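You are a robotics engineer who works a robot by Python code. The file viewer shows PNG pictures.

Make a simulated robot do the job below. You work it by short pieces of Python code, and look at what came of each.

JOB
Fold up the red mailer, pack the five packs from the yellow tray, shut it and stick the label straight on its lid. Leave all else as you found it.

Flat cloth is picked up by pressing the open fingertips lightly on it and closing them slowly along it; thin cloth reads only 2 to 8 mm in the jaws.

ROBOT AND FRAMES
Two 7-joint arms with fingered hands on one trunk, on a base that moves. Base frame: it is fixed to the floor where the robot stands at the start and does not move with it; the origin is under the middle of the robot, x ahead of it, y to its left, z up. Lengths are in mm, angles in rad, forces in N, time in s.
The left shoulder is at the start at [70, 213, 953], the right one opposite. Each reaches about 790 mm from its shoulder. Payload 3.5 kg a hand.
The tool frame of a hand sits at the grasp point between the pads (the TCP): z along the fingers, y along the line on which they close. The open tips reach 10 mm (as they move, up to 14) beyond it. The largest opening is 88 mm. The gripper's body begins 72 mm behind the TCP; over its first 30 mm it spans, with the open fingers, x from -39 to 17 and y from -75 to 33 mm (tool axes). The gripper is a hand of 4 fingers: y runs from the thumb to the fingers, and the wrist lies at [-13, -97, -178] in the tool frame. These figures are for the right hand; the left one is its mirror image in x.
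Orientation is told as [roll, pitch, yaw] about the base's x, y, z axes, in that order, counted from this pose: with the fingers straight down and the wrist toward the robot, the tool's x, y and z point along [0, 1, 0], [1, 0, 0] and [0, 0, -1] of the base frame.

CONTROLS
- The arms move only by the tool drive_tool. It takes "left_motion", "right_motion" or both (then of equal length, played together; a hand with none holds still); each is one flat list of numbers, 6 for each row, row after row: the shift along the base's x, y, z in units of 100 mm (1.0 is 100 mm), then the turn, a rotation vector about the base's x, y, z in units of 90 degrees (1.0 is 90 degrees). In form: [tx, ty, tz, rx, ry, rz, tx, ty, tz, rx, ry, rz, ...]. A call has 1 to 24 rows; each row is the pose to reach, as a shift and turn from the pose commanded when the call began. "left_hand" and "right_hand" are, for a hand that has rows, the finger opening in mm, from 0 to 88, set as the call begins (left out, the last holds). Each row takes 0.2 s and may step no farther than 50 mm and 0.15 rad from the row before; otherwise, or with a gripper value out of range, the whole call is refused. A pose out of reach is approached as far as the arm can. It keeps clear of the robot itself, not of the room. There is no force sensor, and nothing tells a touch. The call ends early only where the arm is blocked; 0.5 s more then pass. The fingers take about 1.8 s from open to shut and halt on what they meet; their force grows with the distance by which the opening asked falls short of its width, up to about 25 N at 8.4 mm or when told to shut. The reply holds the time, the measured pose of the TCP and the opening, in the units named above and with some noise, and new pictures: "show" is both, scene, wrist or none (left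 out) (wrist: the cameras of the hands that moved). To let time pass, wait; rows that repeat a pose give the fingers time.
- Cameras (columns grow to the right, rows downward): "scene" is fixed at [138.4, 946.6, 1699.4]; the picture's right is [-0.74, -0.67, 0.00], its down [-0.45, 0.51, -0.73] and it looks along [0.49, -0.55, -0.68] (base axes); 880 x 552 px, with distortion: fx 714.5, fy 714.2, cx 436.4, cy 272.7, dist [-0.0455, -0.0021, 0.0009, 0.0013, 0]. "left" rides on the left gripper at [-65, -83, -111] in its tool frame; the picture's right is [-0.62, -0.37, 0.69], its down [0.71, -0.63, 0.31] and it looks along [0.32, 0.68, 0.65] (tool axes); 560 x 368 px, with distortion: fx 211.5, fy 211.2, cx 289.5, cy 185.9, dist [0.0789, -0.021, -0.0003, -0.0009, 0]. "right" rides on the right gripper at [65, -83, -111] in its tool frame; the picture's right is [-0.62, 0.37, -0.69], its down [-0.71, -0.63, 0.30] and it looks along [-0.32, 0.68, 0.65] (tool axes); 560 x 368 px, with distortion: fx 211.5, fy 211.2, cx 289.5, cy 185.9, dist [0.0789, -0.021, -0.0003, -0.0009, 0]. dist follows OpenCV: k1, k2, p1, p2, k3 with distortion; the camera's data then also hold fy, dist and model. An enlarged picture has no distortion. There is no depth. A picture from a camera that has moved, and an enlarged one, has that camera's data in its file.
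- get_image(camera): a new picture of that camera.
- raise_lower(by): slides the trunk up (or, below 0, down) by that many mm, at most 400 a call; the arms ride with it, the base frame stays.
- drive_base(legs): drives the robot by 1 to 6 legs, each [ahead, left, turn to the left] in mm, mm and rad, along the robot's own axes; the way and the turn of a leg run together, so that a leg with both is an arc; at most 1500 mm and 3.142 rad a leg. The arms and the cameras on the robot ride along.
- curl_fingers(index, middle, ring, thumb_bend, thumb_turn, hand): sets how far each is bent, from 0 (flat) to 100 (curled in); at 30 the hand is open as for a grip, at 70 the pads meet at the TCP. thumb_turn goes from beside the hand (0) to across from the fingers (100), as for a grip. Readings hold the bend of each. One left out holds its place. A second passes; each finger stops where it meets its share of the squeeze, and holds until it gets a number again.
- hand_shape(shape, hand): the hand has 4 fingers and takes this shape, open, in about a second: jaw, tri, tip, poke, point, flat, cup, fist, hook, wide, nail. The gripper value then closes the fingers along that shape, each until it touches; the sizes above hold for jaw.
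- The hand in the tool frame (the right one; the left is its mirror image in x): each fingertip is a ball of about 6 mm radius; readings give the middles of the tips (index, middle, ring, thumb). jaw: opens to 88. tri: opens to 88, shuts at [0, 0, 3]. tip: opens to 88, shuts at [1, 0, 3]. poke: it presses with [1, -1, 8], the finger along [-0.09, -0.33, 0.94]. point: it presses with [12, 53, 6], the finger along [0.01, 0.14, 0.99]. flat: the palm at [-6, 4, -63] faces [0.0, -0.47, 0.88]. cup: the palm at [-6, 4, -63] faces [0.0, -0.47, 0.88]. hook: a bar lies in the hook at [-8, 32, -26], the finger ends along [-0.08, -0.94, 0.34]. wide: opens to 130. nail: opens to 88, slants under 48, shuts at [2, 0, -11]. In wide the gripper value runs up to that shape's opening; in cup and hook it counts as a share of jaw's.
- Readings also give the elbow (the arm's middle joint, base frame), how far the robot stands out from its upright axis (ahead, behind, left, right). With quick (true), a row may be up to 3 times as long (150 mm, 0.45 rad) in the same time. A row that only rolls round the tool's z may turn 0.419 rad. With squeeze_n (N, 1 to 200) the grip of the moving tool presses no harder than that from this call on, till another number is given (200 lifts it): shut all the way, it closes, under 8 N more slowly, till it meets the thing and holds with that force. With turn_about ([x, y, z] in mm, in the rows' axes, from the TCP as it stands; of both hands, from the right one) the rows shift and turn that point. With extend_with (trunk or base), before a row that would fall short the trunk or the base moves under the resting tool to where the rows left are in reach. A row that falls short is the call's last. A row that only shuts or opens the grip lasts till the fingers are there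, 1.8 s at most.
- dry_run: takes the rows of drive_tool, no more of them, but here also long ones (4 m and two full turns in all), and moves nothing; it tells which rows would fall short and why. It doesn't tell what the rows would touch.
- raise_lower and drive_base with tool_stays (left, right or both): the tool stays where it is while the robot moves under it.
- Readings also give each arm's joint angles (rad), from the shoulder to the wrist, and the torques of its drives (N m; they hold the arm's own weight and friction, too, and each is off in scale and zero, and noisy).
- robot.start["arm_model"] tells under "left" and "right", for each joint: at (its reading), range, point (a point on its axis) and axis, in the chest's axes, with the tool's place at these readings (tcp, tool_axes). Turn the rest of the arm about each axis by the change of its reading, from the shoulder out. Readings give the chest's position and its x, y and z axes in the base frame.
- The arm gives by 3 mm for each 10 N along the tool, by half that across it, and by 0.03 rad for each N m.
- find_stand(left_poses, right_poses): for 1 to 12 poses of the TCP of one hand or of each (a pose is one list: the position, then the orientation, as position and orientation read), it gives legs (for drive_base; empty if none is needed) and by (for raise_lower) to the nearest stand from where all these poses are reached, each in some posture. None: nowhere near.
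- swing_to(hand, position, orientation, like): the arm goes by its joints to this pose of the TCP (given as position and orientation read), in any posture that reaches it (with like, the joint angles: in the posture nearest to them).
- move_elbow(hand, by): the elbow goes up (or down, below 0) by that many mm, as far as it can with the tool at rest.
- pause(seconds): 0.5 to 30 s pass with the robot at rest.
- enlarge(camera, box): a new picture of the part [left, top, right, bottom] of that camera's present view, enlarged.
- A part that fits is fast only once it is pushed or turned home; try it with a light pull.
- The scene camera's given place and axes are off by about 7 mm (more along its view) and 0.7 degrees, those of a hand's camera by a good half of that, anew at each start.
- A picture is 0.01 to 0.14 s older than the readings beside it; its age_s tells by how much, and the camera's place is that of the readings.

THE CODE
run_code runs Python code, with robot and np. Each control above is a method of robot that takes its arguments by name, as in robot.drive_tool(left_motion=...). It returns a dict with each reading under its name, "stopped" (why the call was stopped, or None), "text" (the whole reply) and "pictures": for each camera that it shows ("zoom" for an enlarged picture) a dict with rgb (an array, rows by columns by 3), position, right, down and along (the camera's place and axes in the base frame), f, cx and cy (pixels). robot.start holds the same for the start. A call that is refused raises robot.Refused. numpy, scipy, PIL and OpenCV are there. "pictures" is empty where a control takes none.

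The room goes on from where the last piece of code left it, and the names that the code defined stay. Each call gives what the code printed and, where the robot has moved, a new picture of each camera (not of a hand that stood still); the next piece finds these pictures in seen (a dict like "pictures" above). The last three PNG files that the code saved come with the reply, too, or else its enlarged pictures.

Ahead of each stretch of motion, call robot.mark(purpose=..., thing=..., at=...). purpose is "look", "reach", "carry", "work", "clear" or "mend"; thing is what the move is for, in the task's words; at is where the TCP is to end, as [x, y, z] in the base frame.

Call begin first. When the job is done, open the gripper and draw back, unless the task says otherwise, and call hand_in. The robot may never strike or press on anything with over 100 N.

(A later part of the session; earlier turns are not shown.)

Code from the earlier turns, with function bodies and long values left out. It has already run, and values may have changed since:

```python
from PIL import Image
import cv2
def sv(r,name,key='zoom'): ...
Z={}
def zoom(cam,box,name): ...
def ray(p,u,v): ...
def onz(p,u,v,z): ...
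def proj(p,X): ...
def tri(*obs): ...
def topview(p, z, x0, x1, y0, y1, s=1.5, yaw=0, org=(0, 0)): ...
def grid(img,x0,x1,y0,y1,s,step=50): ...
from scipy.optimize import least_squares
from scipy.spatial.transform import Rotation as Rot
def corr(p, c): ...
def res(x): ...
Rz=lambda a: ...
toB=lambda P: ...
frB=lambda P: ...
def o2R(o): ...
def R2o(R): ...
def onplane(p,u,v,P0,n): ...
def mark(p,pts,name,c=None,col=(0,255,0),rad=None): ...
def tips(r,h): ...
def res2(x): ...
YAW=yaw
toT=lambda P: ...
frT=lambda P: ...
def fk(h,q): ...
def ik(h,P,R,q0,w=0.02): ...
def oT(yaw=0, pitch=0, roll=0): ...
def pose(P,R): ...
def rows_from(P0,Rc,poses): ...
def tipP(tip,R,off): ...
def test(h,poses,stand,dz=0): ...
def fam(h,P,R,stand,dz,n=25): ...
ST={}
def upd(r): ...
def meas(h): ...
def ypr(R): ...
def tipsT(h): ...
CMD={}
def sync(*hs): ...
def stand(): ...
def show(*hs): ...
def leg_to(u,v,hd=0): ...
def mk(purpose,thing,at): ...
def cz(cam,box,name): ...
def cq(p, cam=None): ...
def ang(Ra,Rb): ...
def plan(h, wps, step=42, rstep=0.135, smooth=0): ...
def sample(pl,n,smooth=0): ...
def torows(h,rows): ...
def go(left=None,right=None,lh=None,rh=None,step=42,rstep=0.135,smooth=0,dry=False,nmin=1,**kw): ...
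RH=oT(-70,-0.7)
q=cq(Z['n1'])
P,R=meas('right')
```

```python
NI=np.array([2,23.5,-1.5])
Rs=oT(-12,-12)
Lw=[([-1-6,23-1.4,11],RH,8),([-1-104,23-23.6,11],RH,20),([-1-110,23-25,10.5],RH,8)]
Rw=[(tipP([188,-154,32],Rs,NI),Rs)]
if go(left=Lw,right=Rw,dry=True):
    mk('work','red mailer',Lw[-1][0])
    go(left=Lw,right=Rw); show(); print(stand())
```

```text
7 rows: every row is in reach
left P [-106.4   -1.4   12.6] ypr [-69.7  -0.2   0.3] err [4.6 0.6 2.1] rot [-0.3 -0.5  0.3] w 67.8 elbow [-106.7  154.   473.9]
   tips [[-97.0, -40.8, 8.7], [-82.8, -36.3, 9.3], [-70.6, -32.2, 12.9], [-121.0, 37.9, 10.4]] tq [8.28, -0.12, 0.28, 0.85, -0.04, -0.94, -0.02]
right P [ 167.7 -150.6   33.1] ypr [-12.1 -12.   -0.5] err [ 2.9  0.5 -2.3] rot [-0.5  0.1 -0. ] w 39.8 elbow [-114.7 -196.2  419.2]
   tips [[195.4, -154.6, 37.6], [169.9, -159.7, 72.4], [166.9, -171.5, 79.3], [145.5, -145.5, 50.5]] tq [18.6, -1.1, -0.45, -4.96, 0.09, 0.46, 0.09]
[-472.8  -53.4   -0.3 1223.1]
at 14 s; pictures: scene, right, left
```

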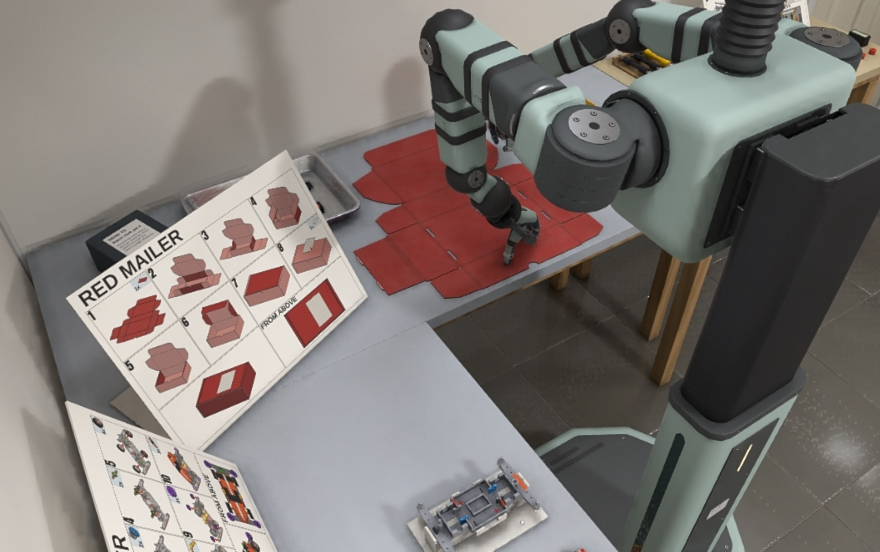

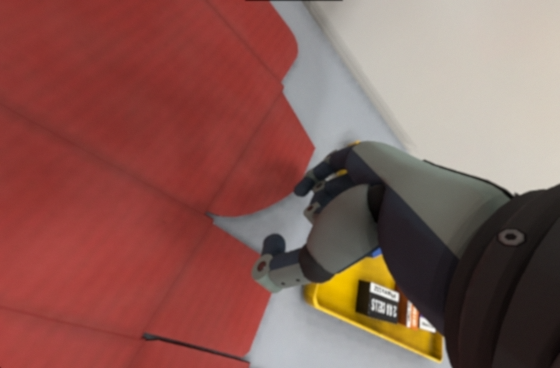

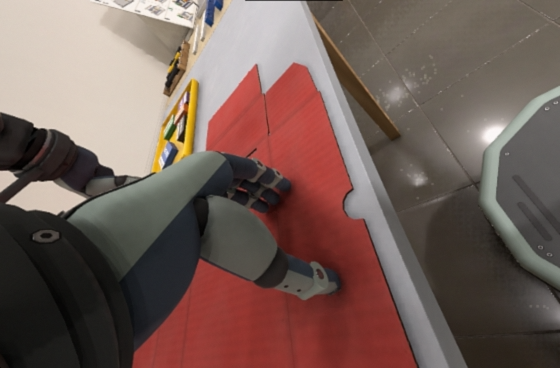

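```python
TH=3.0; W0=0.8   # board thickness, table level in the table frame
def Hm(axis,pt,a):
    R=Rot.from_rotvec(np.radians(a)*np.array(axis,float)).as_matrix(); M=np.eye(4); M[:3,:3]=R; M[:3,3]=np.array(pt)-R@np.array(pt); return M
def model(st):
    g=lambda k:st.get(k,0.); zc=W0+TH/2
    B=np.eye(4); B[:3,:3]=Rz(np.radians(g('yaw'))); B[:3,3]=[g('u'),g('v'),g('w')]
    out={}
    def add(n,M,pts): out[n]=(M,np.array([[a,b,zc] for a,b in pts],float))
    add('base',B,[(-78,-119.3),(-78,119.3),(78,119.3),(78,-119.3)])
    F=B@Hm([0,1,0],[-78,0,zc],g('F')); add('F',F,[(-78,-119),(-149.3,-119),(-149.3,-11.5),(-138,0),(-149.3,11.5),(-149.3,119),(-78,119)])
    K=B@Hm([0,-1,0],[78,0,zc],g('K')); add('K',K,[(78,-119),(152,-119),(152,119),(78,119)])
    D=K@Hm([0,-1,0],[152,0,zc],g('D')); add('D',D,[(152,-109.5),(300,-109.5),(300,109.5),(152,109.5)])
    T=D@Hm([0,-1,0],[300,0,zc],g('T')); add('T',T,[(300,-105),(345,-105),(358,-100),(364,-87),(364,87),(358,100),(345,105),(300,105)])
    for s,n in((1,'L'),(-1,'R')):
        add('F'+n,F@Hm([s,0,0],[0,s*116,zc],g('F'+n)),[(-81,s*116),(-81,s*186),(-85,s*189.5),(-132,s*189.5),(-145,s*164),(-145,s*116)])
        add('K'+n,K@Hm([s,0,0],[0,s*116,zc],g('K'+n)),[(81,s*116),(81,s*186),(85,s*189.5),(131.5,s*189.5),(146,s*164),(146,s*116)])
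        add('D'+n,D@Hm([s,0,0],[0,s*108,zc],g('D'+n)),[(154,s*108),(161,s*126),(175,s*145),(193,s*161),(215,s*173),(270.5,s*173),(294,s*108)])
        Om=B@Hm([s,0,0],[0,s*119.3,zc],g('O'+n)); add('O'+n,Om,[(-77.5,s*119.3),(-77.5,s*194),(78,s*194),(78,s*119.3)])
        Sm=Om@Hm([s,0,0],[0,s*193.5,zc],g('S'+n)); add('S'+n,Sm,[(-71,s*193.5),(-71,s*200.5),(71,s*200.5),(71,s*193.5)])
        Im=Sm@Hm([s,0,0],[0,s*200.5,zc],g('I'+n)); add('I'+n,Im,[(-70.5,s*200.5),(-70.5,s*271),(-54,s*271),(-53,s*275),(-28,s*275),(-27,s*271),(27,s*271),(28,s*275),(53,s*275),(54,s*271),(71,s*271),(71,s*200.5)])
        for k,c in(('n',-40.5),('f',40.5)): add('slot'+n+k,B,[(c-15,s*112),(c-15,s*116.5),(c+15,s*116.5),(c+15,s*112)])
    return out
def xf(M,P): return np.array(P,float)@M[:3,:3].T+M[:3,3]
def mp(st,panel,u,v,off=0):
    # point of a panel by its place on the flat blank; off>0 toward the inside (the face that lay up)
    return xf(model(st)[panel][0],[u,v,W0+TH/2+off])
def over(p,st,name,cam=None,scale=1,off=1.5,only=None):
    q=cq(p,cam); im=p['rgb'].copy()
    if scale!=1: im=cv2.resize(im,None,fx=scale,fy=scale,interpolation=cv2.INTER_CUBIC)
    for n,(M,pts) in model(st).items():
        if only and n not in only: continue
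        P=xf(M,pts+[0,0,off]); P=np.vstack([np.linspace(a,b,12) for a,b in zip(P,np.roll(P,-1,0))])
        d=P-q['position']; ok=(d@q['along'])/np.linalg.norm(d,axis=1)>0.45; uv=(proj(q,P)+0.5)*scale-0.5
        for i in range(len(P)-1):
            if ok[i] and ok[i+1]: cv2.line(im,tuple((uv[i]*16).astype(int).tolist()),tuple((uv[i+1]*16).astype(int).tolist()),(0,255,255),1,cv2.LINE_AA,4)
    Image.fromarray(im).save(name+'.png')
BX={}
over(cz('scene',[340,110,640,310],'o1'),BX,'o1'); over(seen['right'],BX,'o2','right',1.6); over(seen['left'],BX,'o3','left',1.6)
```

```text
at 14 s; pictures: o1.png, o2.png, o3.png
```

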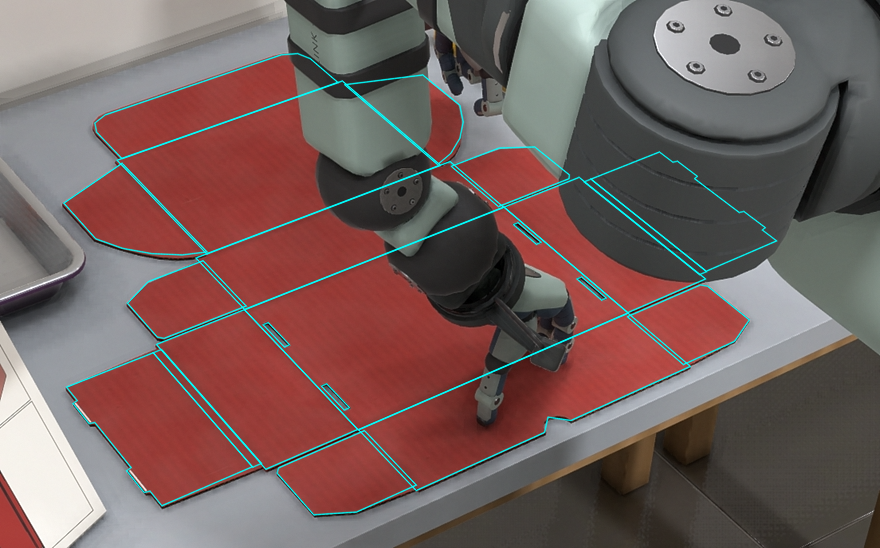

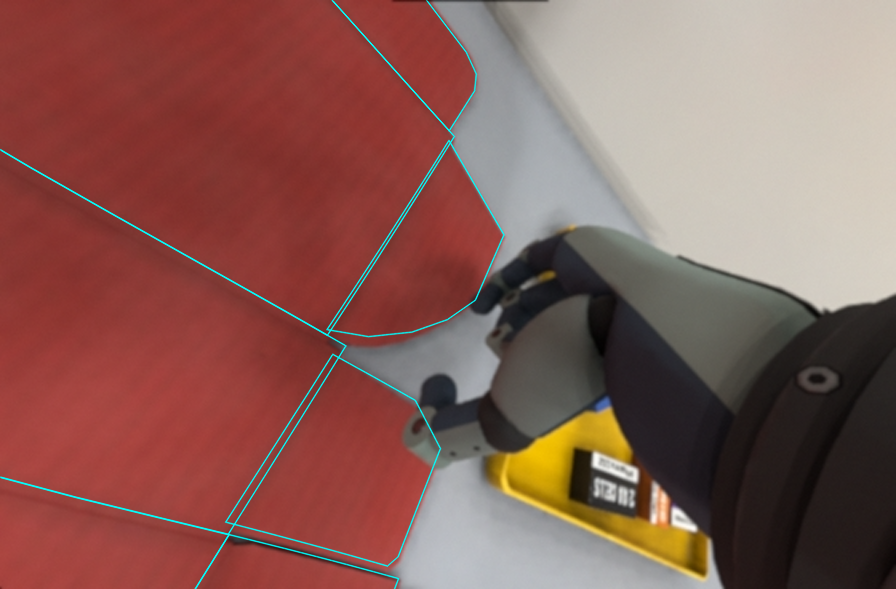

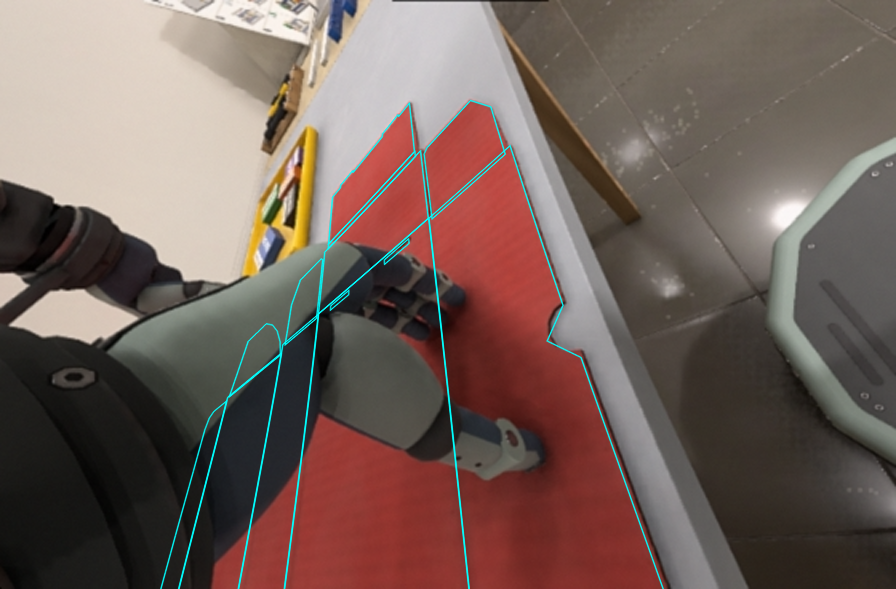

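```python
mk('mend','red mailer',[0,22,13])
go(left=[(CMD['left'][0]+[0,0,16],RH)])
r=upd(robot.drive_base(legs=[leg_to(-372,-33,-0.3)])); sync(); print(stand()); show()
```

```text
[-373.2  -33.1   -0.7 1222.9]
left P [-9.3 19.6 26.2] ypr [-70.1  -1.    0.1] err [0. 0. 0.] rot [0. 0. 0.] w 68.0 elbow [ -4.7 171.5 485.6]
   tips [[-0.2, -19.8, 21.8], [13.2, -16.2, 22.3], [26.2, -11.4, 25.8], [-23.7, 59.1, 24.5]] tq [10.97, 0.36, 0.78, -0.14, -0.59, 0.25, -0.04]
right P [ 266.7 -130.3   32.9] ypr [-12.  -12.2  -0.3] err [0. 0. 0.] rot [0. 0. 0.] w 39.8 elbow [ -16.4 -178.8  418.5]
   tips [[294.4, -134.3, 37.3], [269.0, -139.6, 72.1], [266.0, -151.4, 79.0], [244.6, -125.3, 50.4]] tq [18.65, -0.68, -0.22, -4.9, 0.18, 0.47, 0.14]
at 16 s; pictures: scene, right, left
```

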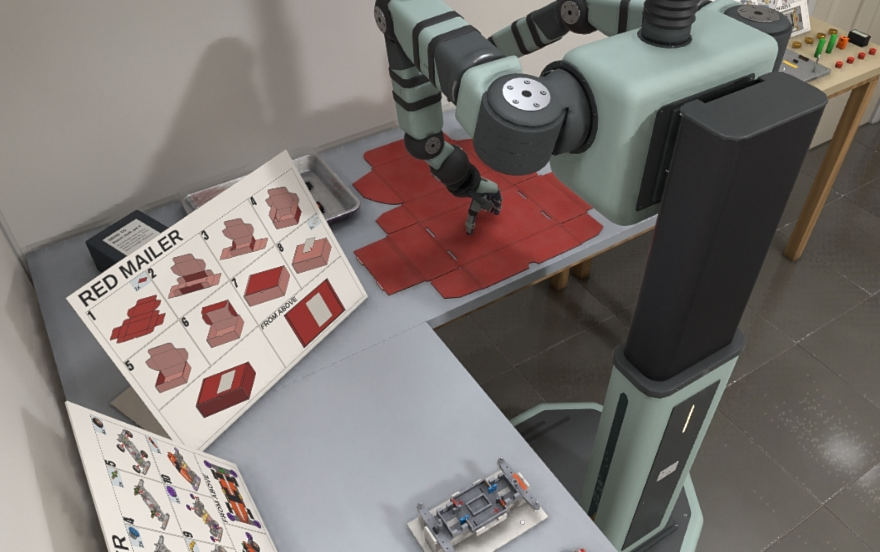

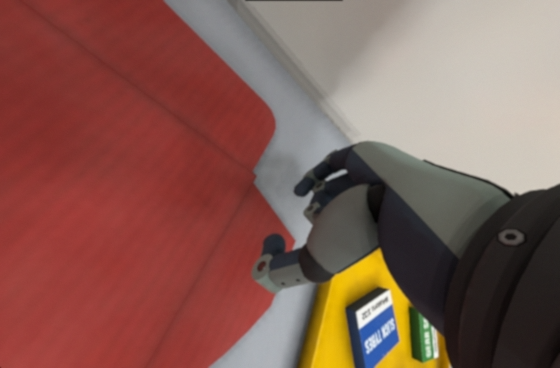

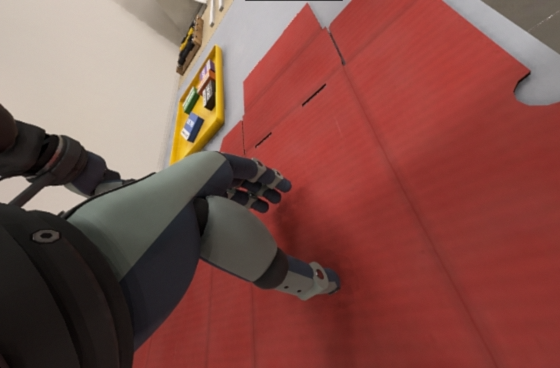

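```python
RH=oT(-70,0.3)
TI=np.array([1.8,26.3,-10.2])
Rs=oT(-15,-12)
mk('reach','red mailer lid',tipP([299,-133,8],Rs,TI))
go(left=[([3,22,19],RH),([3,22,9.5],RH,5)],right=[(tipP([300,-133.5,16],Rs,TI),Rs),(tipP([299,-133,7.8],Rs,TI),Rs,4)]); show(); print(ST['right_fingertips'])
over(cz('right',[235,150,345,250],'z1'),BX,'z1')
```

```text
left P [ 4.3 21.8 12.8] ypr [-70.1   0.7   0.1] err [ 1.3 -0.2  3.3] rot [-0.4 -0.3 -0.1] w 70.9 elbow [ -3.4 178.7 472.3]
   tips [[13.4, -17.7, 9.6], [28.3, -13.0, 11.1], [39.8, -9.3, 13.7], [-9.2, 61.1, 8.9]] tq [8.21, 0.42, -0.6, -0.31, 0.15, -0.15, -0.09]
right P [ 270.6 -128.4    4.5] ypr [-15.  -12.    0.2] err [-1.  -0.9  1.2] rot [ 0.2 -0.1 -0. ] w 39.8 elbow [ -21.2 -172.   377.2]
   tips [[298.0, -133.9, 9.0], [272.2, -138.1, 43.7], [268.5, -149.7, 50.4], [248.7, -122.4, 21.9]] tq [17.97, -1.15, -0.41, -5.2, 0.18, 0.38, 0.12]
[[1.8, 26.3, -10.2], [-8.8, -4.2, -39.2], [-21.0, -6.1, -45.7], [0.2, -25.9, -12.3]]
at 18 s; pictures: scene, right, left, z1.png
```

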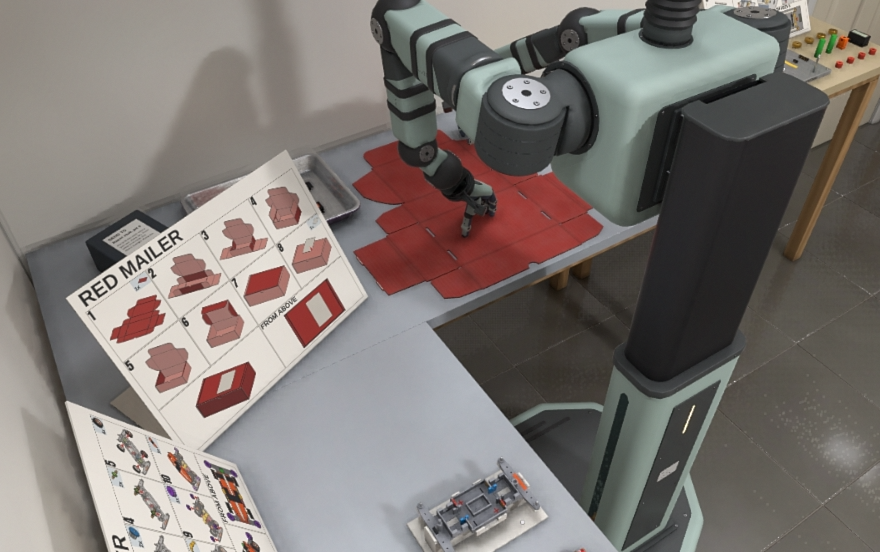

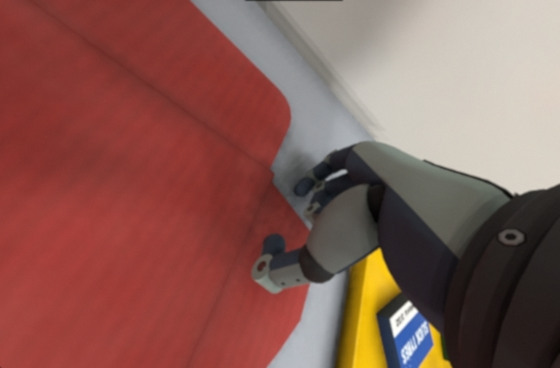

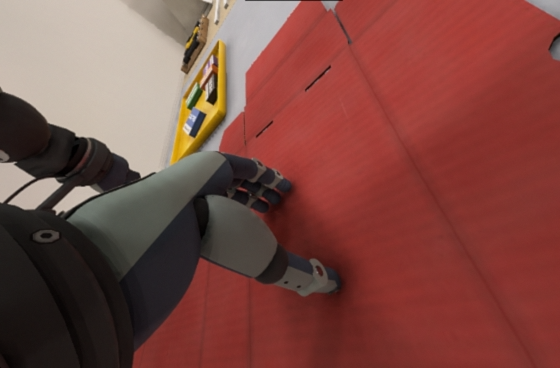

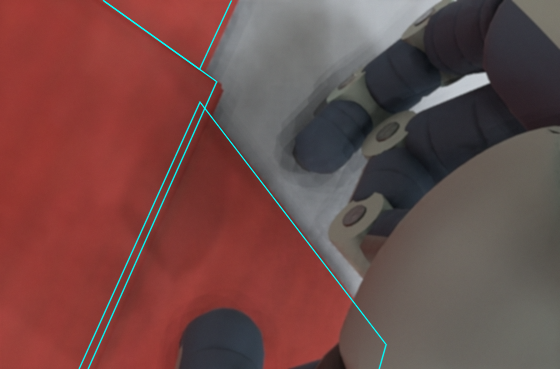

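```python
mk('work','red mailer lid',tipP([284,-129,33],Rs,TI))
go(right=[(tipP([297,-132.4,7.0],Rs,TI),Rs,3),(tipP([286,-129,7.0],Rs,TI),Rs,3)]); show('right'); print(ST['right_fingertips'])
over(cz('right',[235,150,345,250],'z1'),BX,'z1')
```

```text
right P [ 258.3 -123.8    5.1] ypr [-15.  -11.9   0.2] err [-0.3 -0.2  2.6] rot [ 0.1 -0.1 -0. ] w 42.1 elbow [ -20.4 -172.2  392.6]
   tips [[287.0, -131.1, 8.9], [259.9, -133.4, 44.3], [256.2, -145.1, 51.0], [236.4, -117.7, 22.5]] tq [16.63, -1.67, 0.3, -3.53, -0.06, -0.11, 0.09]
[[0.4, 28.1, -9.8], [-8.8, -4.2, -39.2], [-21.0, -6.1, -45.7], [0.2, -25.9, -12.3]]
at 19 s; pictures: scene, right, z1.png
```

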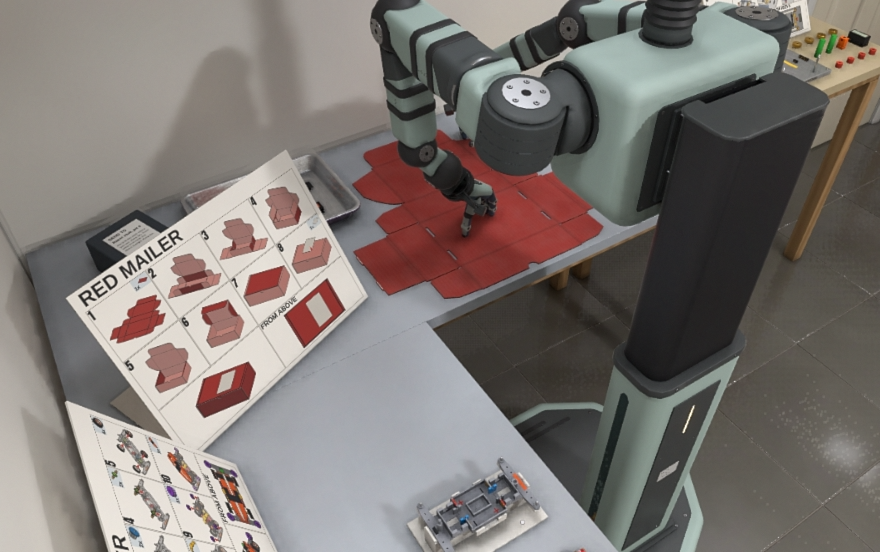

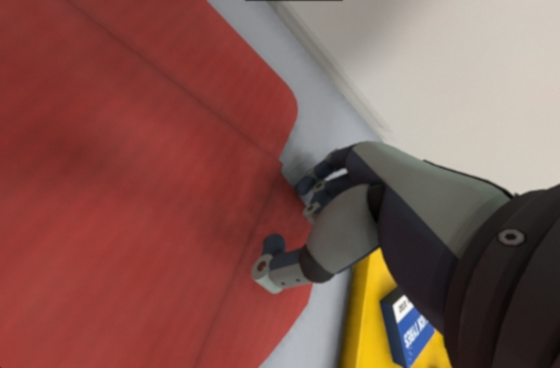

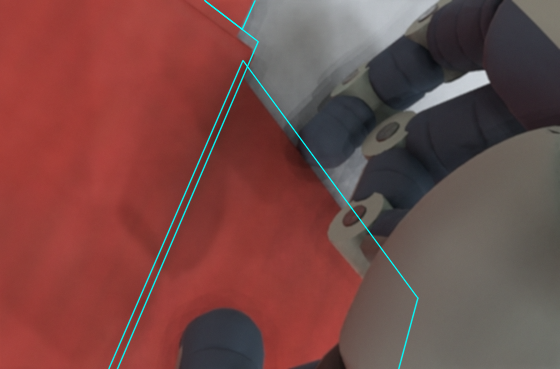

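```python
go(right=[(tipP([285,-128.6,12],Rs,TI),Rs,3),(tipP([282,-128,32],Rs,TI),Rs,6)]); show(); print(ST['right_fingertips'])
over(cz('right',[215,130,345,250],'z1'),BX,'z1')
over(cz('scene',[340,110,640,310],'o1'),BX,'o1')
```

```text
left P [ 4.  22.  12.7] ypr [-70.1   0.7   0.1] err [1.  0.  3.2] rot [-0.3 -0.2 -0.1] w 69.1 elbow [ -3.9 180.  469.9]
   tips [[13.1, -17.5, 9.5], [25.7, -14.5, 10.0], [39.5, -9.0, 13.5], [-9.5, 61.3, 8.8]] tq [8.85, -0.27, -0.33, -0.49, 0.12, 0.04, -0.01]
right P [ 255.1 -121.8   29. ] ypr [-15.  -12.1   0.2] err [0.5 0.7 1.5] rot [ 0.2  0.  -0. ] w 40.7 elbow [ -18.4 -170.2  422.6]
   tips [[282.5, -127.2, 33.8], [256.8, -131.5, 68.2], [253.1, -143.2, 74.9], [232.7, -114.8, 46.5]] tq [18.32, -0.34, -0.35, -4.87, 0.16, 0.45, 0.14]
[[1.9, 26.2, -10.5], [-8.8, -4.2, -39.2], [-21.0, -6.1, -45.7], [1.0, -26.6, -12.2]]
at 22 s; pictures: scene, right, z1.png, o1.png
```

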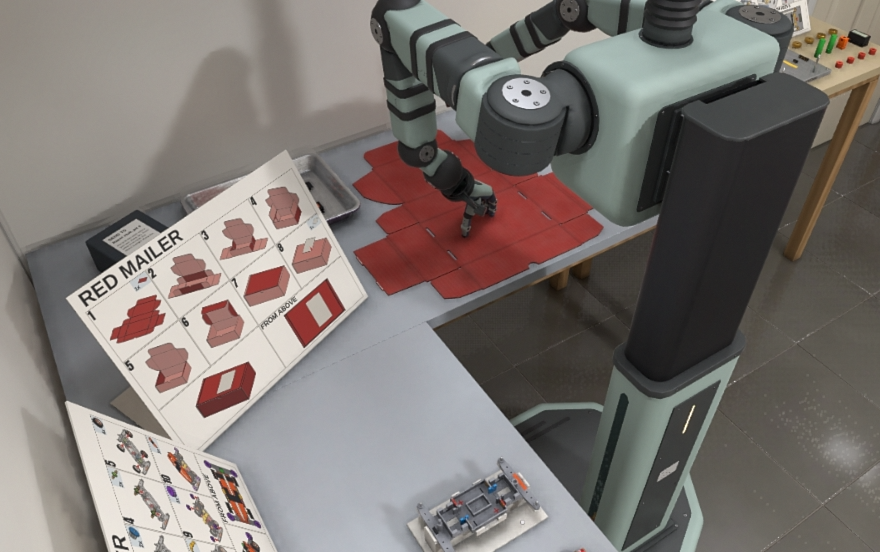

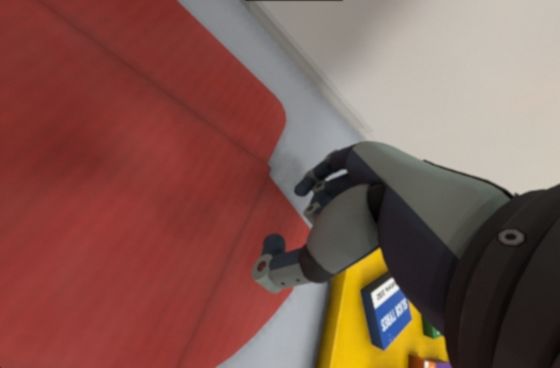

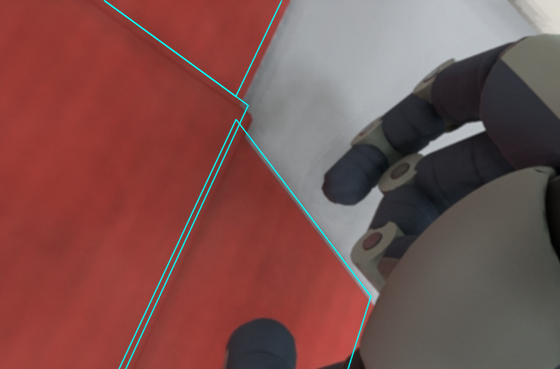

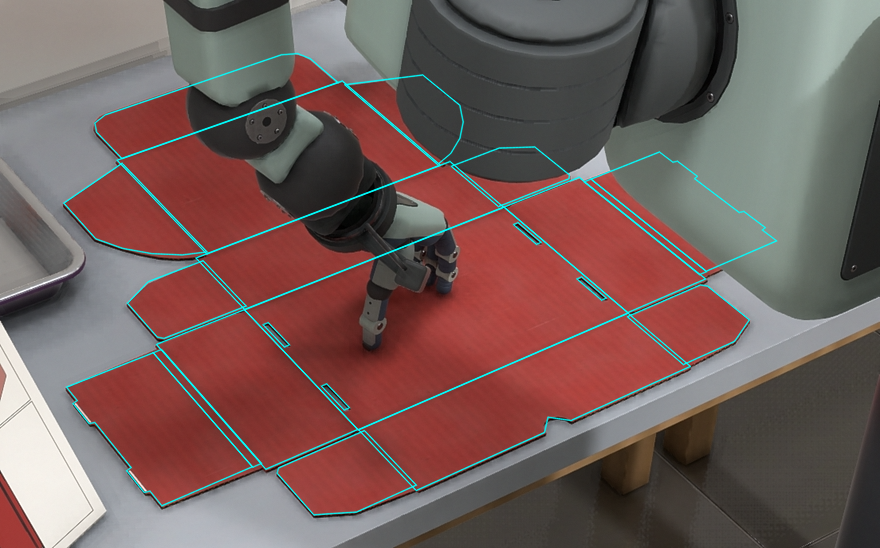

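```python
def force(h,dtq,pt=None,q=None):
    # force on the hand (table frame) from a change of joint torques
    q=np.array(q if q is not None else ST[h+'_joint angles']); p,R,pts=fk(h,q); p=p+(R@np.array(pt,float) if pt is not None else 0)
    J=[]
    for i in range(7):
        dq=q.copy(); dq[i]+=1e-4; p2,R2,_=fk(h,dq); p2=p2+(R2@np.array(pt,float) if pt is not None else 0); J.append((p2-p)/1e-4/1000)
    J=np.array(J); w=1/np.array([.6,.5,.4,.4,.12,.1,.06])
    F=np.linalg.lstsq(J*w[:,None],-np.array(dtq)*w,rcond=None)[0]
    return Rz(ST['robot x, y, heading'][2]-YAW)@F
free=np.array([10.97,0.36,0.78,-0.14,-0.59,0.25,-0.04])
print('drag',force('left',np.array([8.28,-0.12,0.28,0.85,-0.04,-0.94,-0.02])-free))
print('hold',force('left',np.array(ST['left_joint torques'])-free))
fr=np.array([18.5,-0.5,-0.3,-4.9,0.17,0.46,0.14])
print('nail',force('right',np.array([16.63,-1.67,0.3,-3.53,-0.06,-0.11,0.09])-fr,TI))
cz('right',[285,165,330,215],'z1'); cz('right',[245,222,305,300],'z2')
```

```text
drag [ 4.7 -0.1  3.3]
hold [0.3 0.7 6.6]
nail [ 2.7 -0.7  1.2]
at 22 s; pictures: z1.png, z2.png
```

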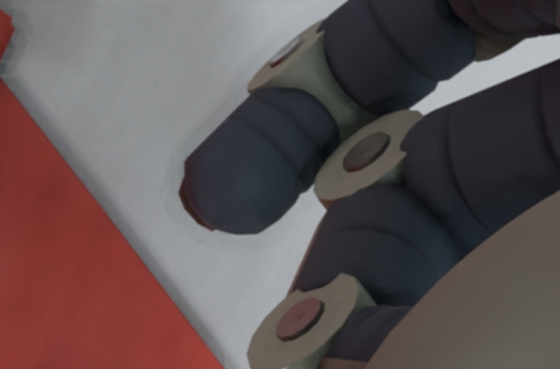

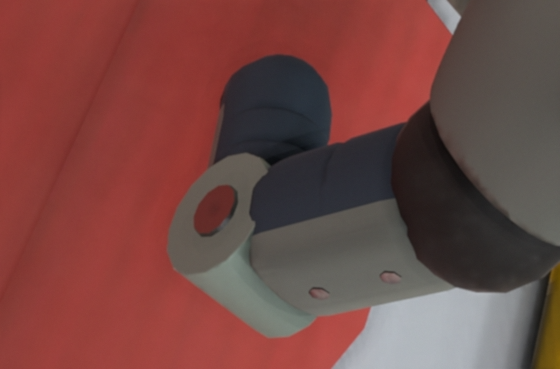

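```python
LM=np.array([8.3,41,3.0]); Rl=oT(20,-6)
CMD['left']=(CMD['left'][0],CMD['left'][1])
Lw=[(CMD['left'][0]+[10,5,28],RH),(tipP([294,144,26],Rl,LM),Rl),(tipP([294,144,6.3],Rl,LM),Rl,8)]
Rw=[(tipP([296,-132.5,24],Rs,TI),Rs),(tipP([296,-132.5,7.6],Rs,TI),Rs,6)]
if go(left=Lw,right=Rw,dry=True):
    mk('mend','red mailer',Lw[-1][0])
    go(left=Lw,right=Rw); show()
    over(seen['left'] if 0 else dict(robot.get_image(camera='left')['pictures']['left'],cam='left'),BX,'o3',None,1.6)
```

```text
15 rows: every row is in reach
left P [261.3 122.1  14.6] ypr [20.  -5.7 -0. ] err [ 2.5 -0.2  1. ] rot [ 0.1 -0.3  0. ] w 68.6 elbow [ -3.9 154.8 420.3]
   tips [[300.2, 131.1, 6.9], [295.5, 144.3, 7.9], [292.1, 157.6, 10.8], [223.1, 107.7, 15.8]] tq [12.96, -0.35, 1.03, -2.85, 0.0, 0.23, 0.04]
right P [ 268.2 -127.     3.5] ypr [-15.  -12.1   0.2] err [-0.4 -0.   0.4] rot [ 0.2  0.  -0. ] w 40.7 elbow [ -20.2 -171.9  375.7]
   tips [[295.6, -132.4, 8.3], [269.9, -136.7, 42.7], [266.2, -148.4, 49.4], [245.8, -120.0, 21.0]] tq [17.74, -1.11, -0.48, -5.45, 0.14, 0.35, 0.12]
at 26 s; pictures: scene, right, left, o3.png
```

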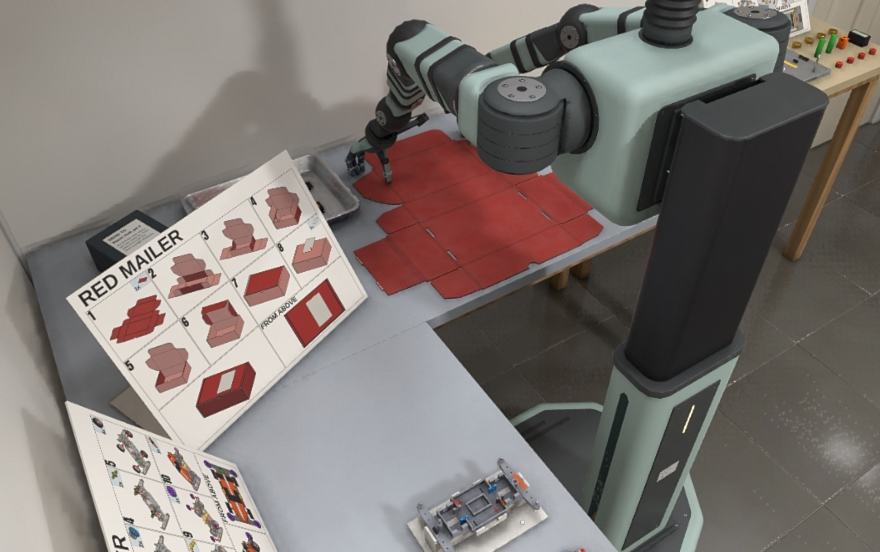

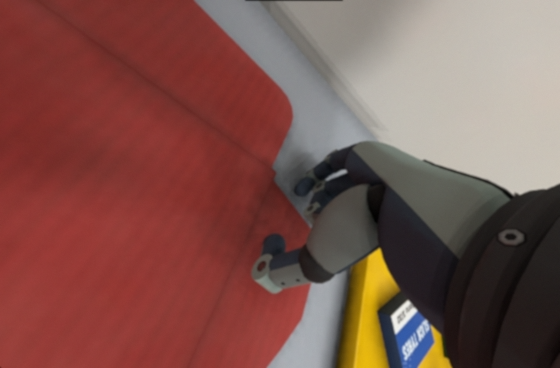

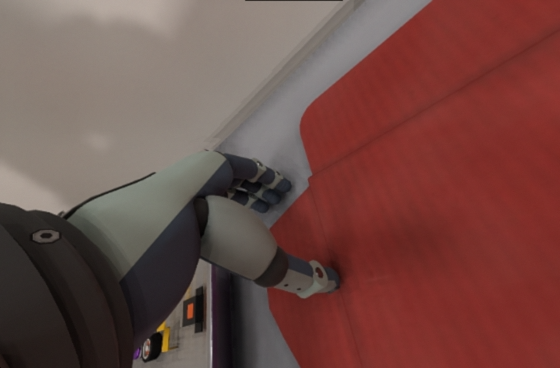

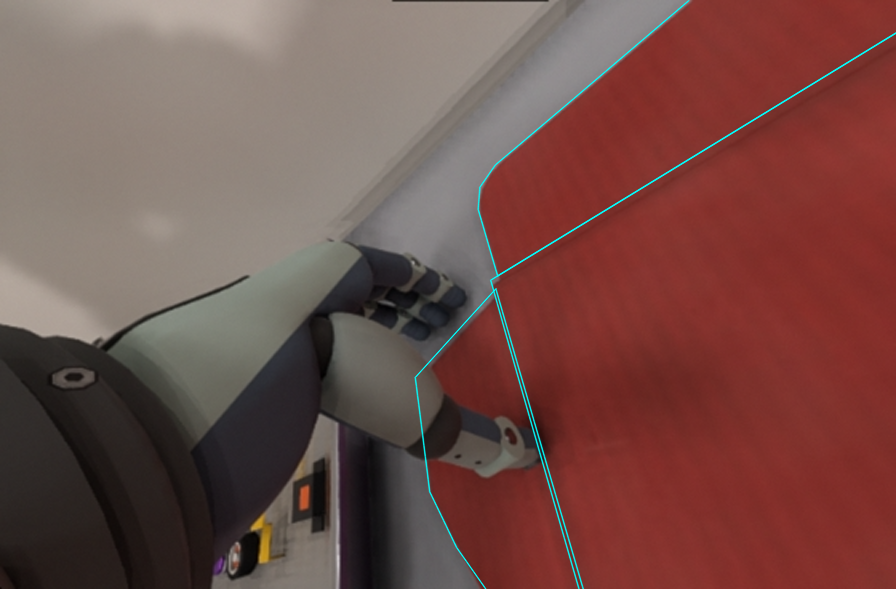

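```python
mk('work','red mailer',CMD['right'][0]+[-136,-28,0])
L0=CMD['left'][0]+[-9,0,0]; R0p=CMD['right'][0]+[-6,0,0]
d=np.array([-130,-28,0.])
go(left=[(L0,Rl,5),(L0+d*0.11,Rl,7)],right=[(R0p,Rs,5),(R0p+d*0.11,Rs,7)]); show()
BX=dict(u=-14.3,v=-3)
over(cz('scene',[340,110,640,310],'o1'),BX,'o1')
```

```text
left P [238.  118.6  14.5] ypr [20.  -5.5  0.1] err [ 2.5 -0.7  0.9] rot [ 0.2 -0.4  0. ] w 70.1 elbow [ -2.5 159.6 436.9]
   tips [[277.0, 127.6, 7.0], [273.3, 140.5, 7.1], [268.9, 154.1, 10.9], [199.8, 104.1, 15.6]] tq [11.71, 0.36, 1.35, -2.2, 0.02, -0.46, -0.06]
right P [ 247.2 -130.8    4. ] ypr [-15.  -12.    0.2] err [-1.1 -0.7  0.9] rot [ 0.2 -0.1 -0. ] w 40.7 elbow [ -18.  -172.9  410. ]
   tips [[274.6, -136.2, 8.8], [248.8, -140.5, 43.2], [245.1, -152.1, 49.9], [224.8, -123.8, 21.5]] tq [18.2, -0.59, -0.13, -4.68, 0.1, 0.42, 0.12]
at 27 s; pictures: scene, right, left, o1.png
```

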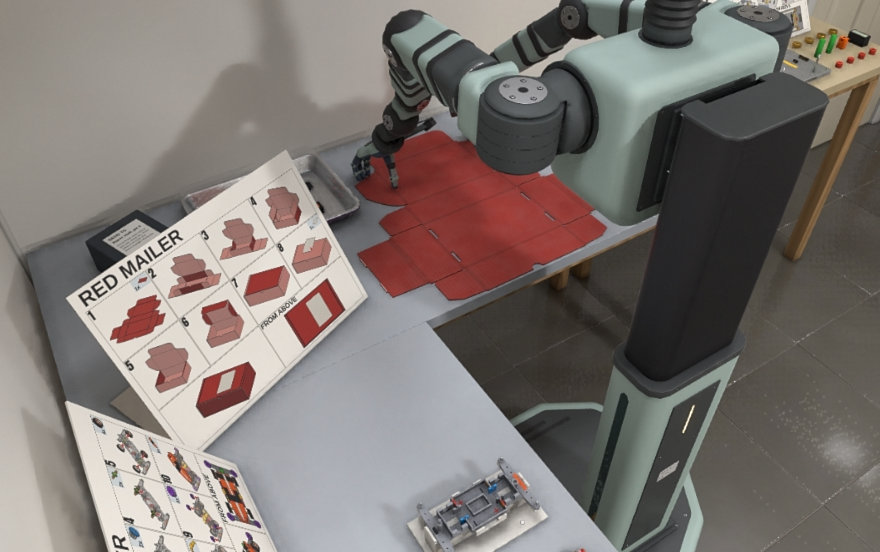

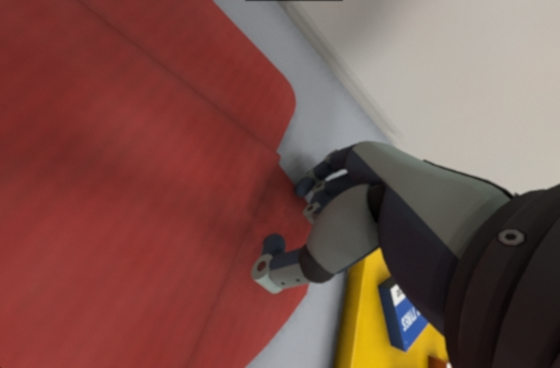

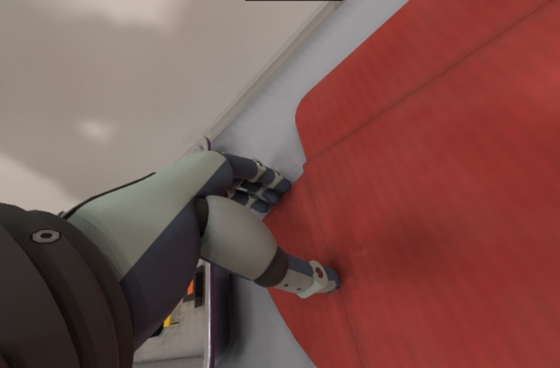

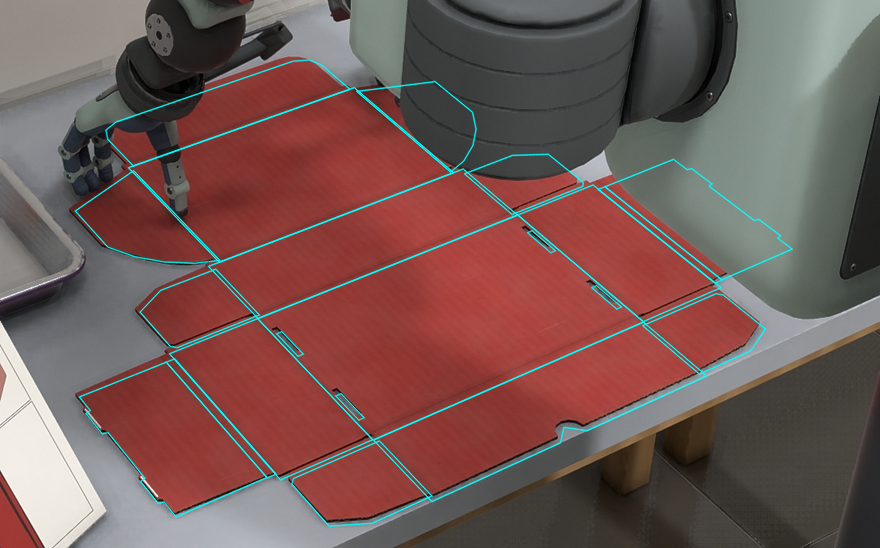

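```python
BX=dict(u=-10.5,v=-2)
over(cz('right',[270,150,335,215],'z1'),BX,'z1'); over(cz('left',[255,150,325,225],'z2'),BX,'z2')
over(cz('scene',[345,130,425,200],'z3'),BX,'z3')
print(force('right',np.array(ST['right_joint torques'])-fr,TI))
```

```text
[ 0.  -0.2  0.6]
at 27 s; pictures: z1.png, z2.png, z3.png
```

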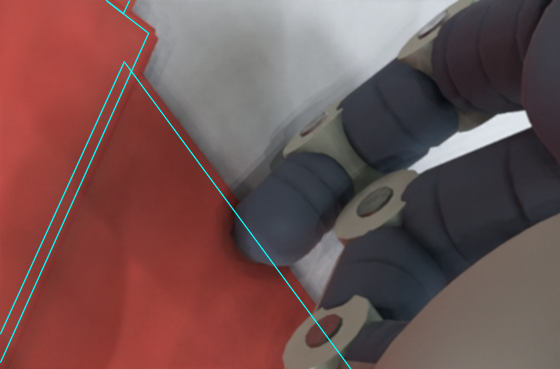

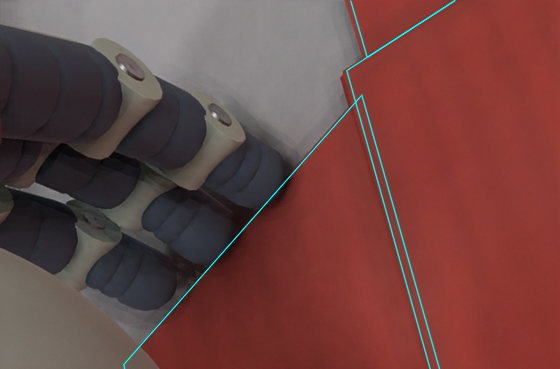

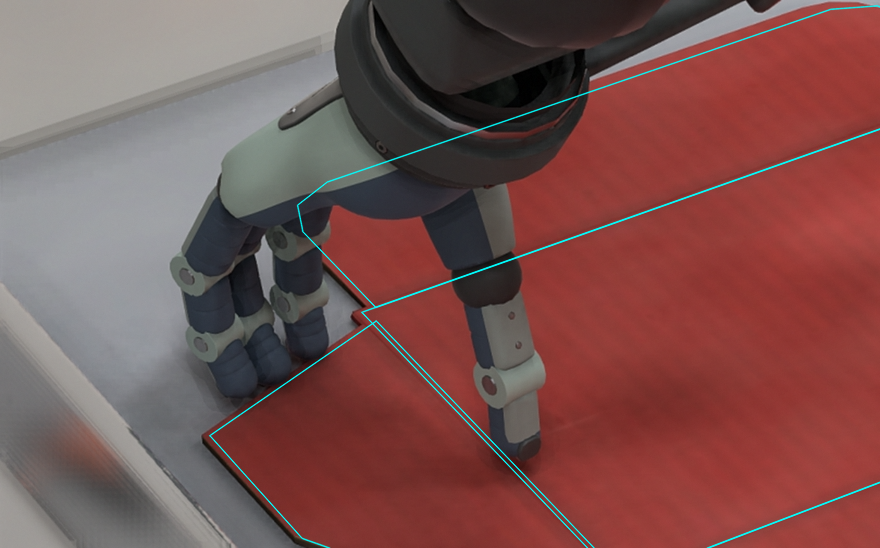

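```python
d=np.array([-120,-26,0.])
L0=CMD['left'][0]; R0p=CMD['right'][0]
go(left=[(L0+d*0.06,Rl,7),(L0+d*0.95,Rl,14),(L0+d,Rl,6)],right=[(R0p+d*0.06,Rs,7),(R0p+d*0.95,Rs,14),(R0p+d,Rs,6)]); show()
BX=dict(u=-130,v=-28)
over(cz('scene',[360,130,660,350],'o1'),BX,'o1')
```

```text
left P [116.3  92.6  16. ] ypr [19.9 -5.8  0.1] err [ 0.8 -0.6  2.4] rot [ 0.1 -0.2 -0.1] w 69.5 elbow [ -5.2 156.3 473.7]
   tips [[155.9, 101.6, 8.8], [151.6, 114.5, 8.4], [147.2, 128.1, 12.2], [78.0, 78.3, 17.3]] tq [10.86, 0.64, 1.81, -1.39, 0.05, 0.16, -0.02]
right P [ 127.9 -154.5    4.1] ypr [-15.  -12.1   0.2] err [-0.4  1.6  1. ] rot [ 0.2  0.  -0. ] w 40.7 elbow [ -10.7 -195.5  480.3]
   tips [[155.3, -159.9, 8.9], [129.6, -164.1, 43.3], [125.9, -175.8, 50.0], [105.5, -147.5, 21.6]] tq [15.61, -0.57, 0.55, -2.63, 0.21, 0.38, 0.12]
at 30 s; pictures: scene, right, left, o1.png
```

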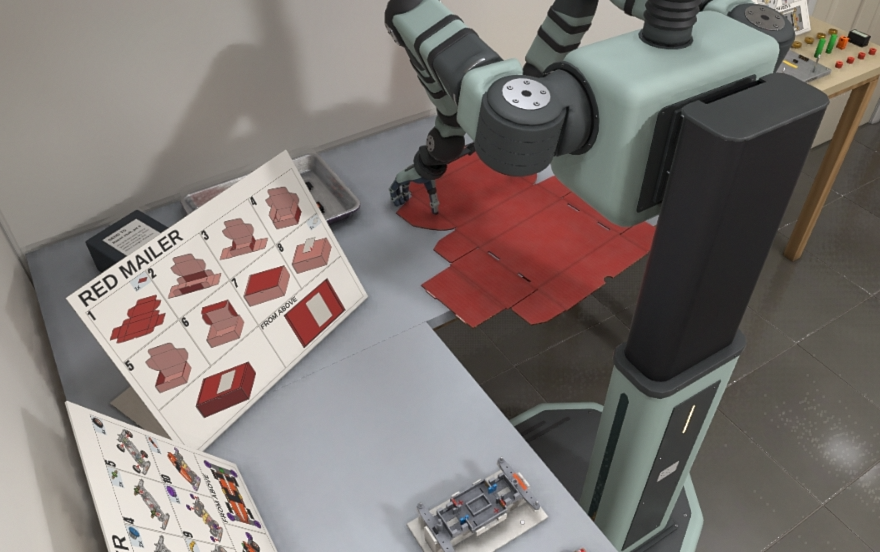

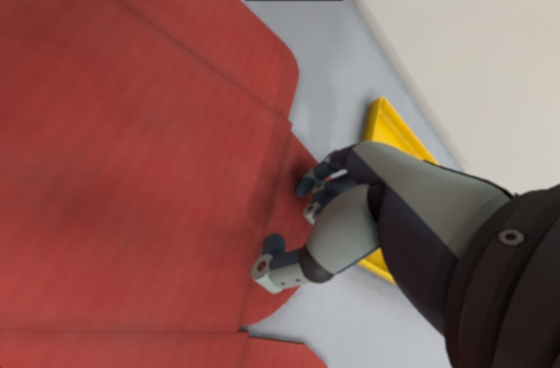

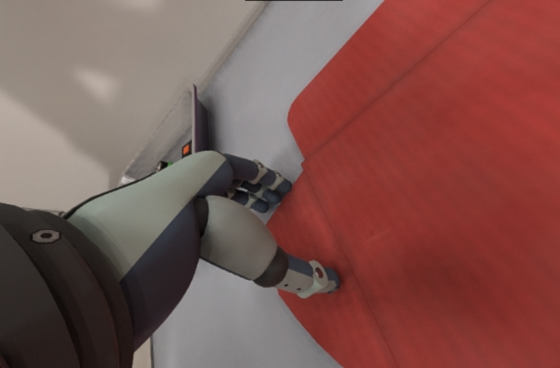

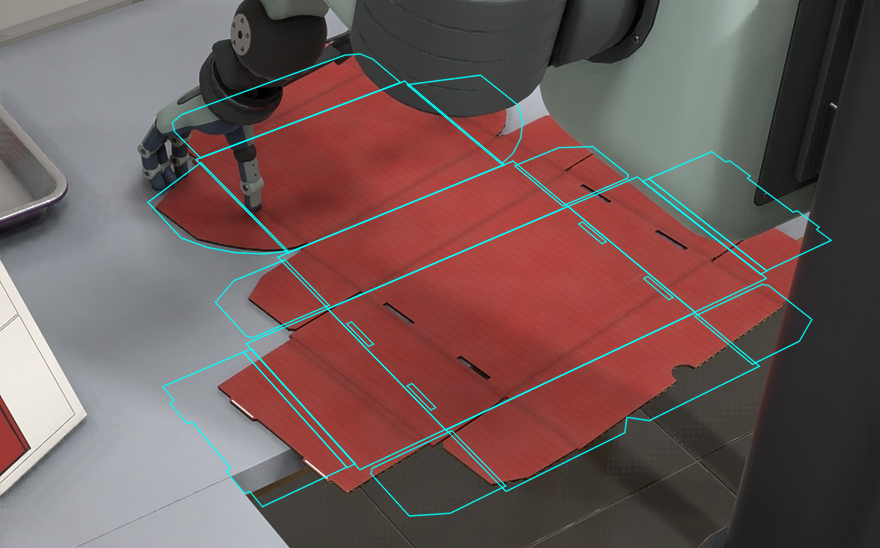

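```python
def fit(st,keys,obs,verbose=True):
    # obs: (picture, panel, (u,v[,off]), (px,py))
    def f(x):
        s=dict(st); s.update(zip(keys,x)); m=model(s); r=[]
        for p,pan,uv,px in obs:
            off=uv[2] if len(uv)>2 else 1.5
            q=cq(p); X=xf(m[pan][0],[uv[0],uv[1],W0+TH/2+off]); d=(X-q['position'])@q['along']
            r+=list((proj(q,X)[0]-px)*d/q['f'])
        return np.r_[r,(x-x0)*0.003]
    x0=np.array([st.get(k,0.) for k in keys],float); s=least_squares(f,x0)
    o=dict(st); o.update({k:round(float(a),1) for k,a in zip(keys,s.x)})
    if verbose: print(o,'\nres mm',s.fun[:-len(keys)].reshape(-1,2).round(1).tolist())
    return o
p=Z['o1']
BX=fit(BX,['u','v','yaw','F'],[(p,'base',(40.5,114.3),(399,313)),(p,'base',(-40.5,114.3),(474,368)),(p,'base',(40.5,-114.3),(596,193)),(p,'base',(-40.5,-114.3),(671,240)),
 (p,'IL',(71,271),(218,386)),(p,'IL',(-70.5,271),(347,490)),(p,'DL',(270.5,173),(156,207)),(p,'FL',(-132,189.5),(494,483)),(p,'F',(-149.3,11.5),(678,381))])
over(p,BX,'o1'); over(seen['right'],BX,'o2','right',1.6)
```

```text
{'u': -109.0, 'v': -71.7, 'yaw': 9.0, 'F': 0.3} 
res mm [[0.1, 0.5], [0.0, -0.2], [-0.1, 0.0], [0.4, -0.6], [0.8, -0.0], [0.7, 1.3], [0.5, -0.5], [-1.0, 0.5], [-1.5, -0.7]]
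at 30 s; pictures: o1.png, o2.png
```

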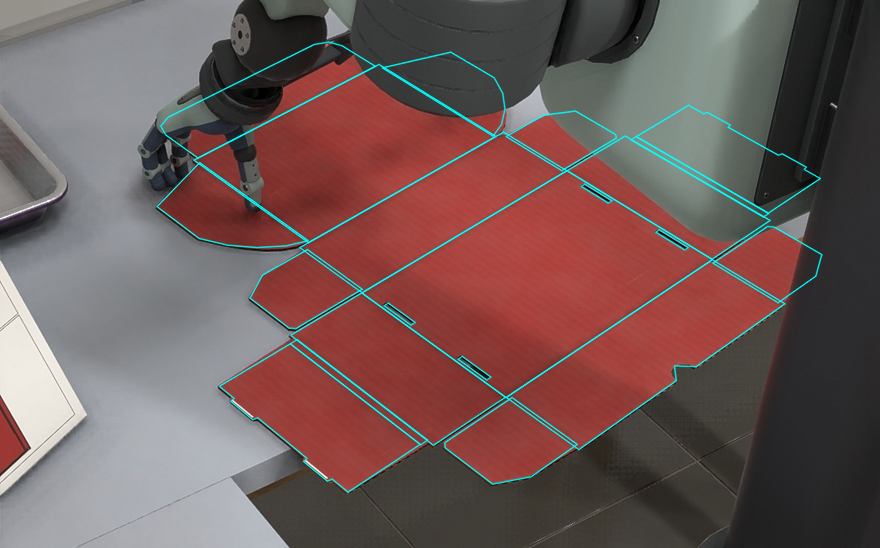

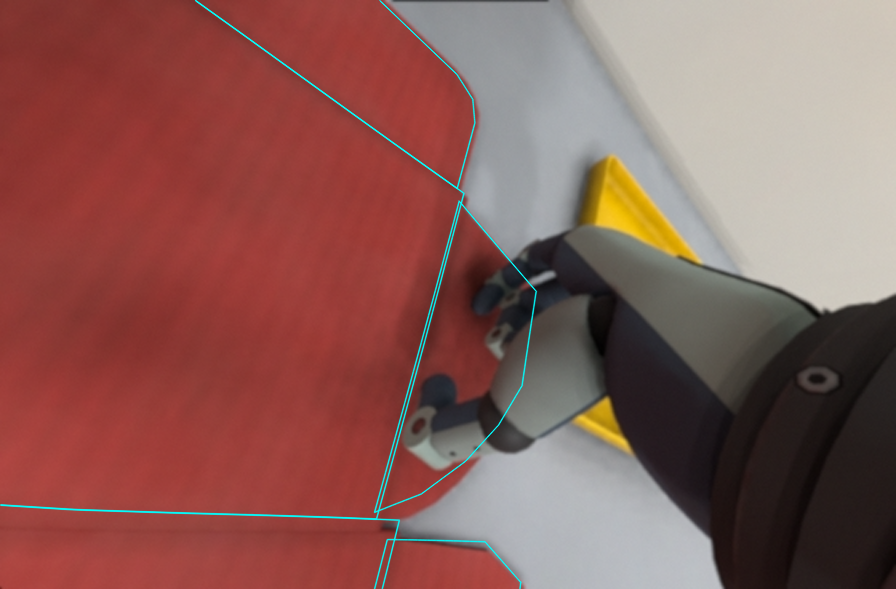

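```python
def BP(p): return Rz(np.radians(BX['yaw']))@np.array(p,float)+[BX['u'],BX['v'],0]
def PB(p): return (np.array(p,float)-[BX['u'],BX['v'],0])@Rz(np.radians(BX['yaw']))
def oB(y=0,p=0,r=0): return oT(y+BX['yaw'],p,r)
mk('clear','red mailer',CMD['left'][0]+[0,0,40])
go(left=[(CMD['left'][0]+[4,0,40],Rl)],right=[(CMD['right'][0]+[0,0,45],oT(-10,-6))],step=25)
s=BP([-362,0,0])
mk('reach','red mailer',BP([-30,68,13]))
r=upd(robot.drive_base(legs=[leg_to(s[0],s[1],BX['yaw'])]))
upd(robot.hand_shape(shape='jaw',hand='right')); upd(robot.hand_shape(shape='flat',hand='left'))
sync(); print(stand()); show(); print(ST['left_fingertips'],ST['left_bend'],ST['left_gripper_width'],ST['right_fingertips'])
```

```text
[-464.3 -128.     9.4 1222.8]
left P [-0.6 76.1 54.6] ypr [29.4 -6.   0.1] err [0. 0. 0.] rot [0. 0. 0.] w 80.7 elbow [-139.4  130.4  506.9]
   tips [[73.8, 108.3, 64.8], [71.3, 126.3, 57.8], [53.8, 138.1, 62.1], [60.8, 65.9, 88.3]] tq [11.96, 0.6, 1.96, -1.75, 0.31, 0.72, 0.05]
right P [  50.1 -167.7   50.6] ypr [-0.2 -6.2  0.1] err [0. 0. 0.] rot [0. 0. 0.] w 82.2 elbow [ -91.9 -221.9  522.5]
   tips [[95.2, -163.5, 43.1], [99.7, -177.8, 41.6], [99.2, -191.0, 45.5], [0.6, -166.2, 54.8]] tq [15.05, 0.29, 0.28, -2.33, 0.24, 0.44, 0.11]
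[[-8.5, 79.2, -18.5], [8.4, 86.5, -12.2], [27.3, 76.7, -15.5], [-39.0, 44.8, -38.6]] [3.0, 3.0, 6.0, 33.0, 5.0] 80.7 [[4.4, 45.6, 2.6], [-9.9, 50.3, 3.6], [-23.1, 49.4, -0.3], [1.3, -49.7, 1.2]]
at 35 s; pictures: scene, right, left
```

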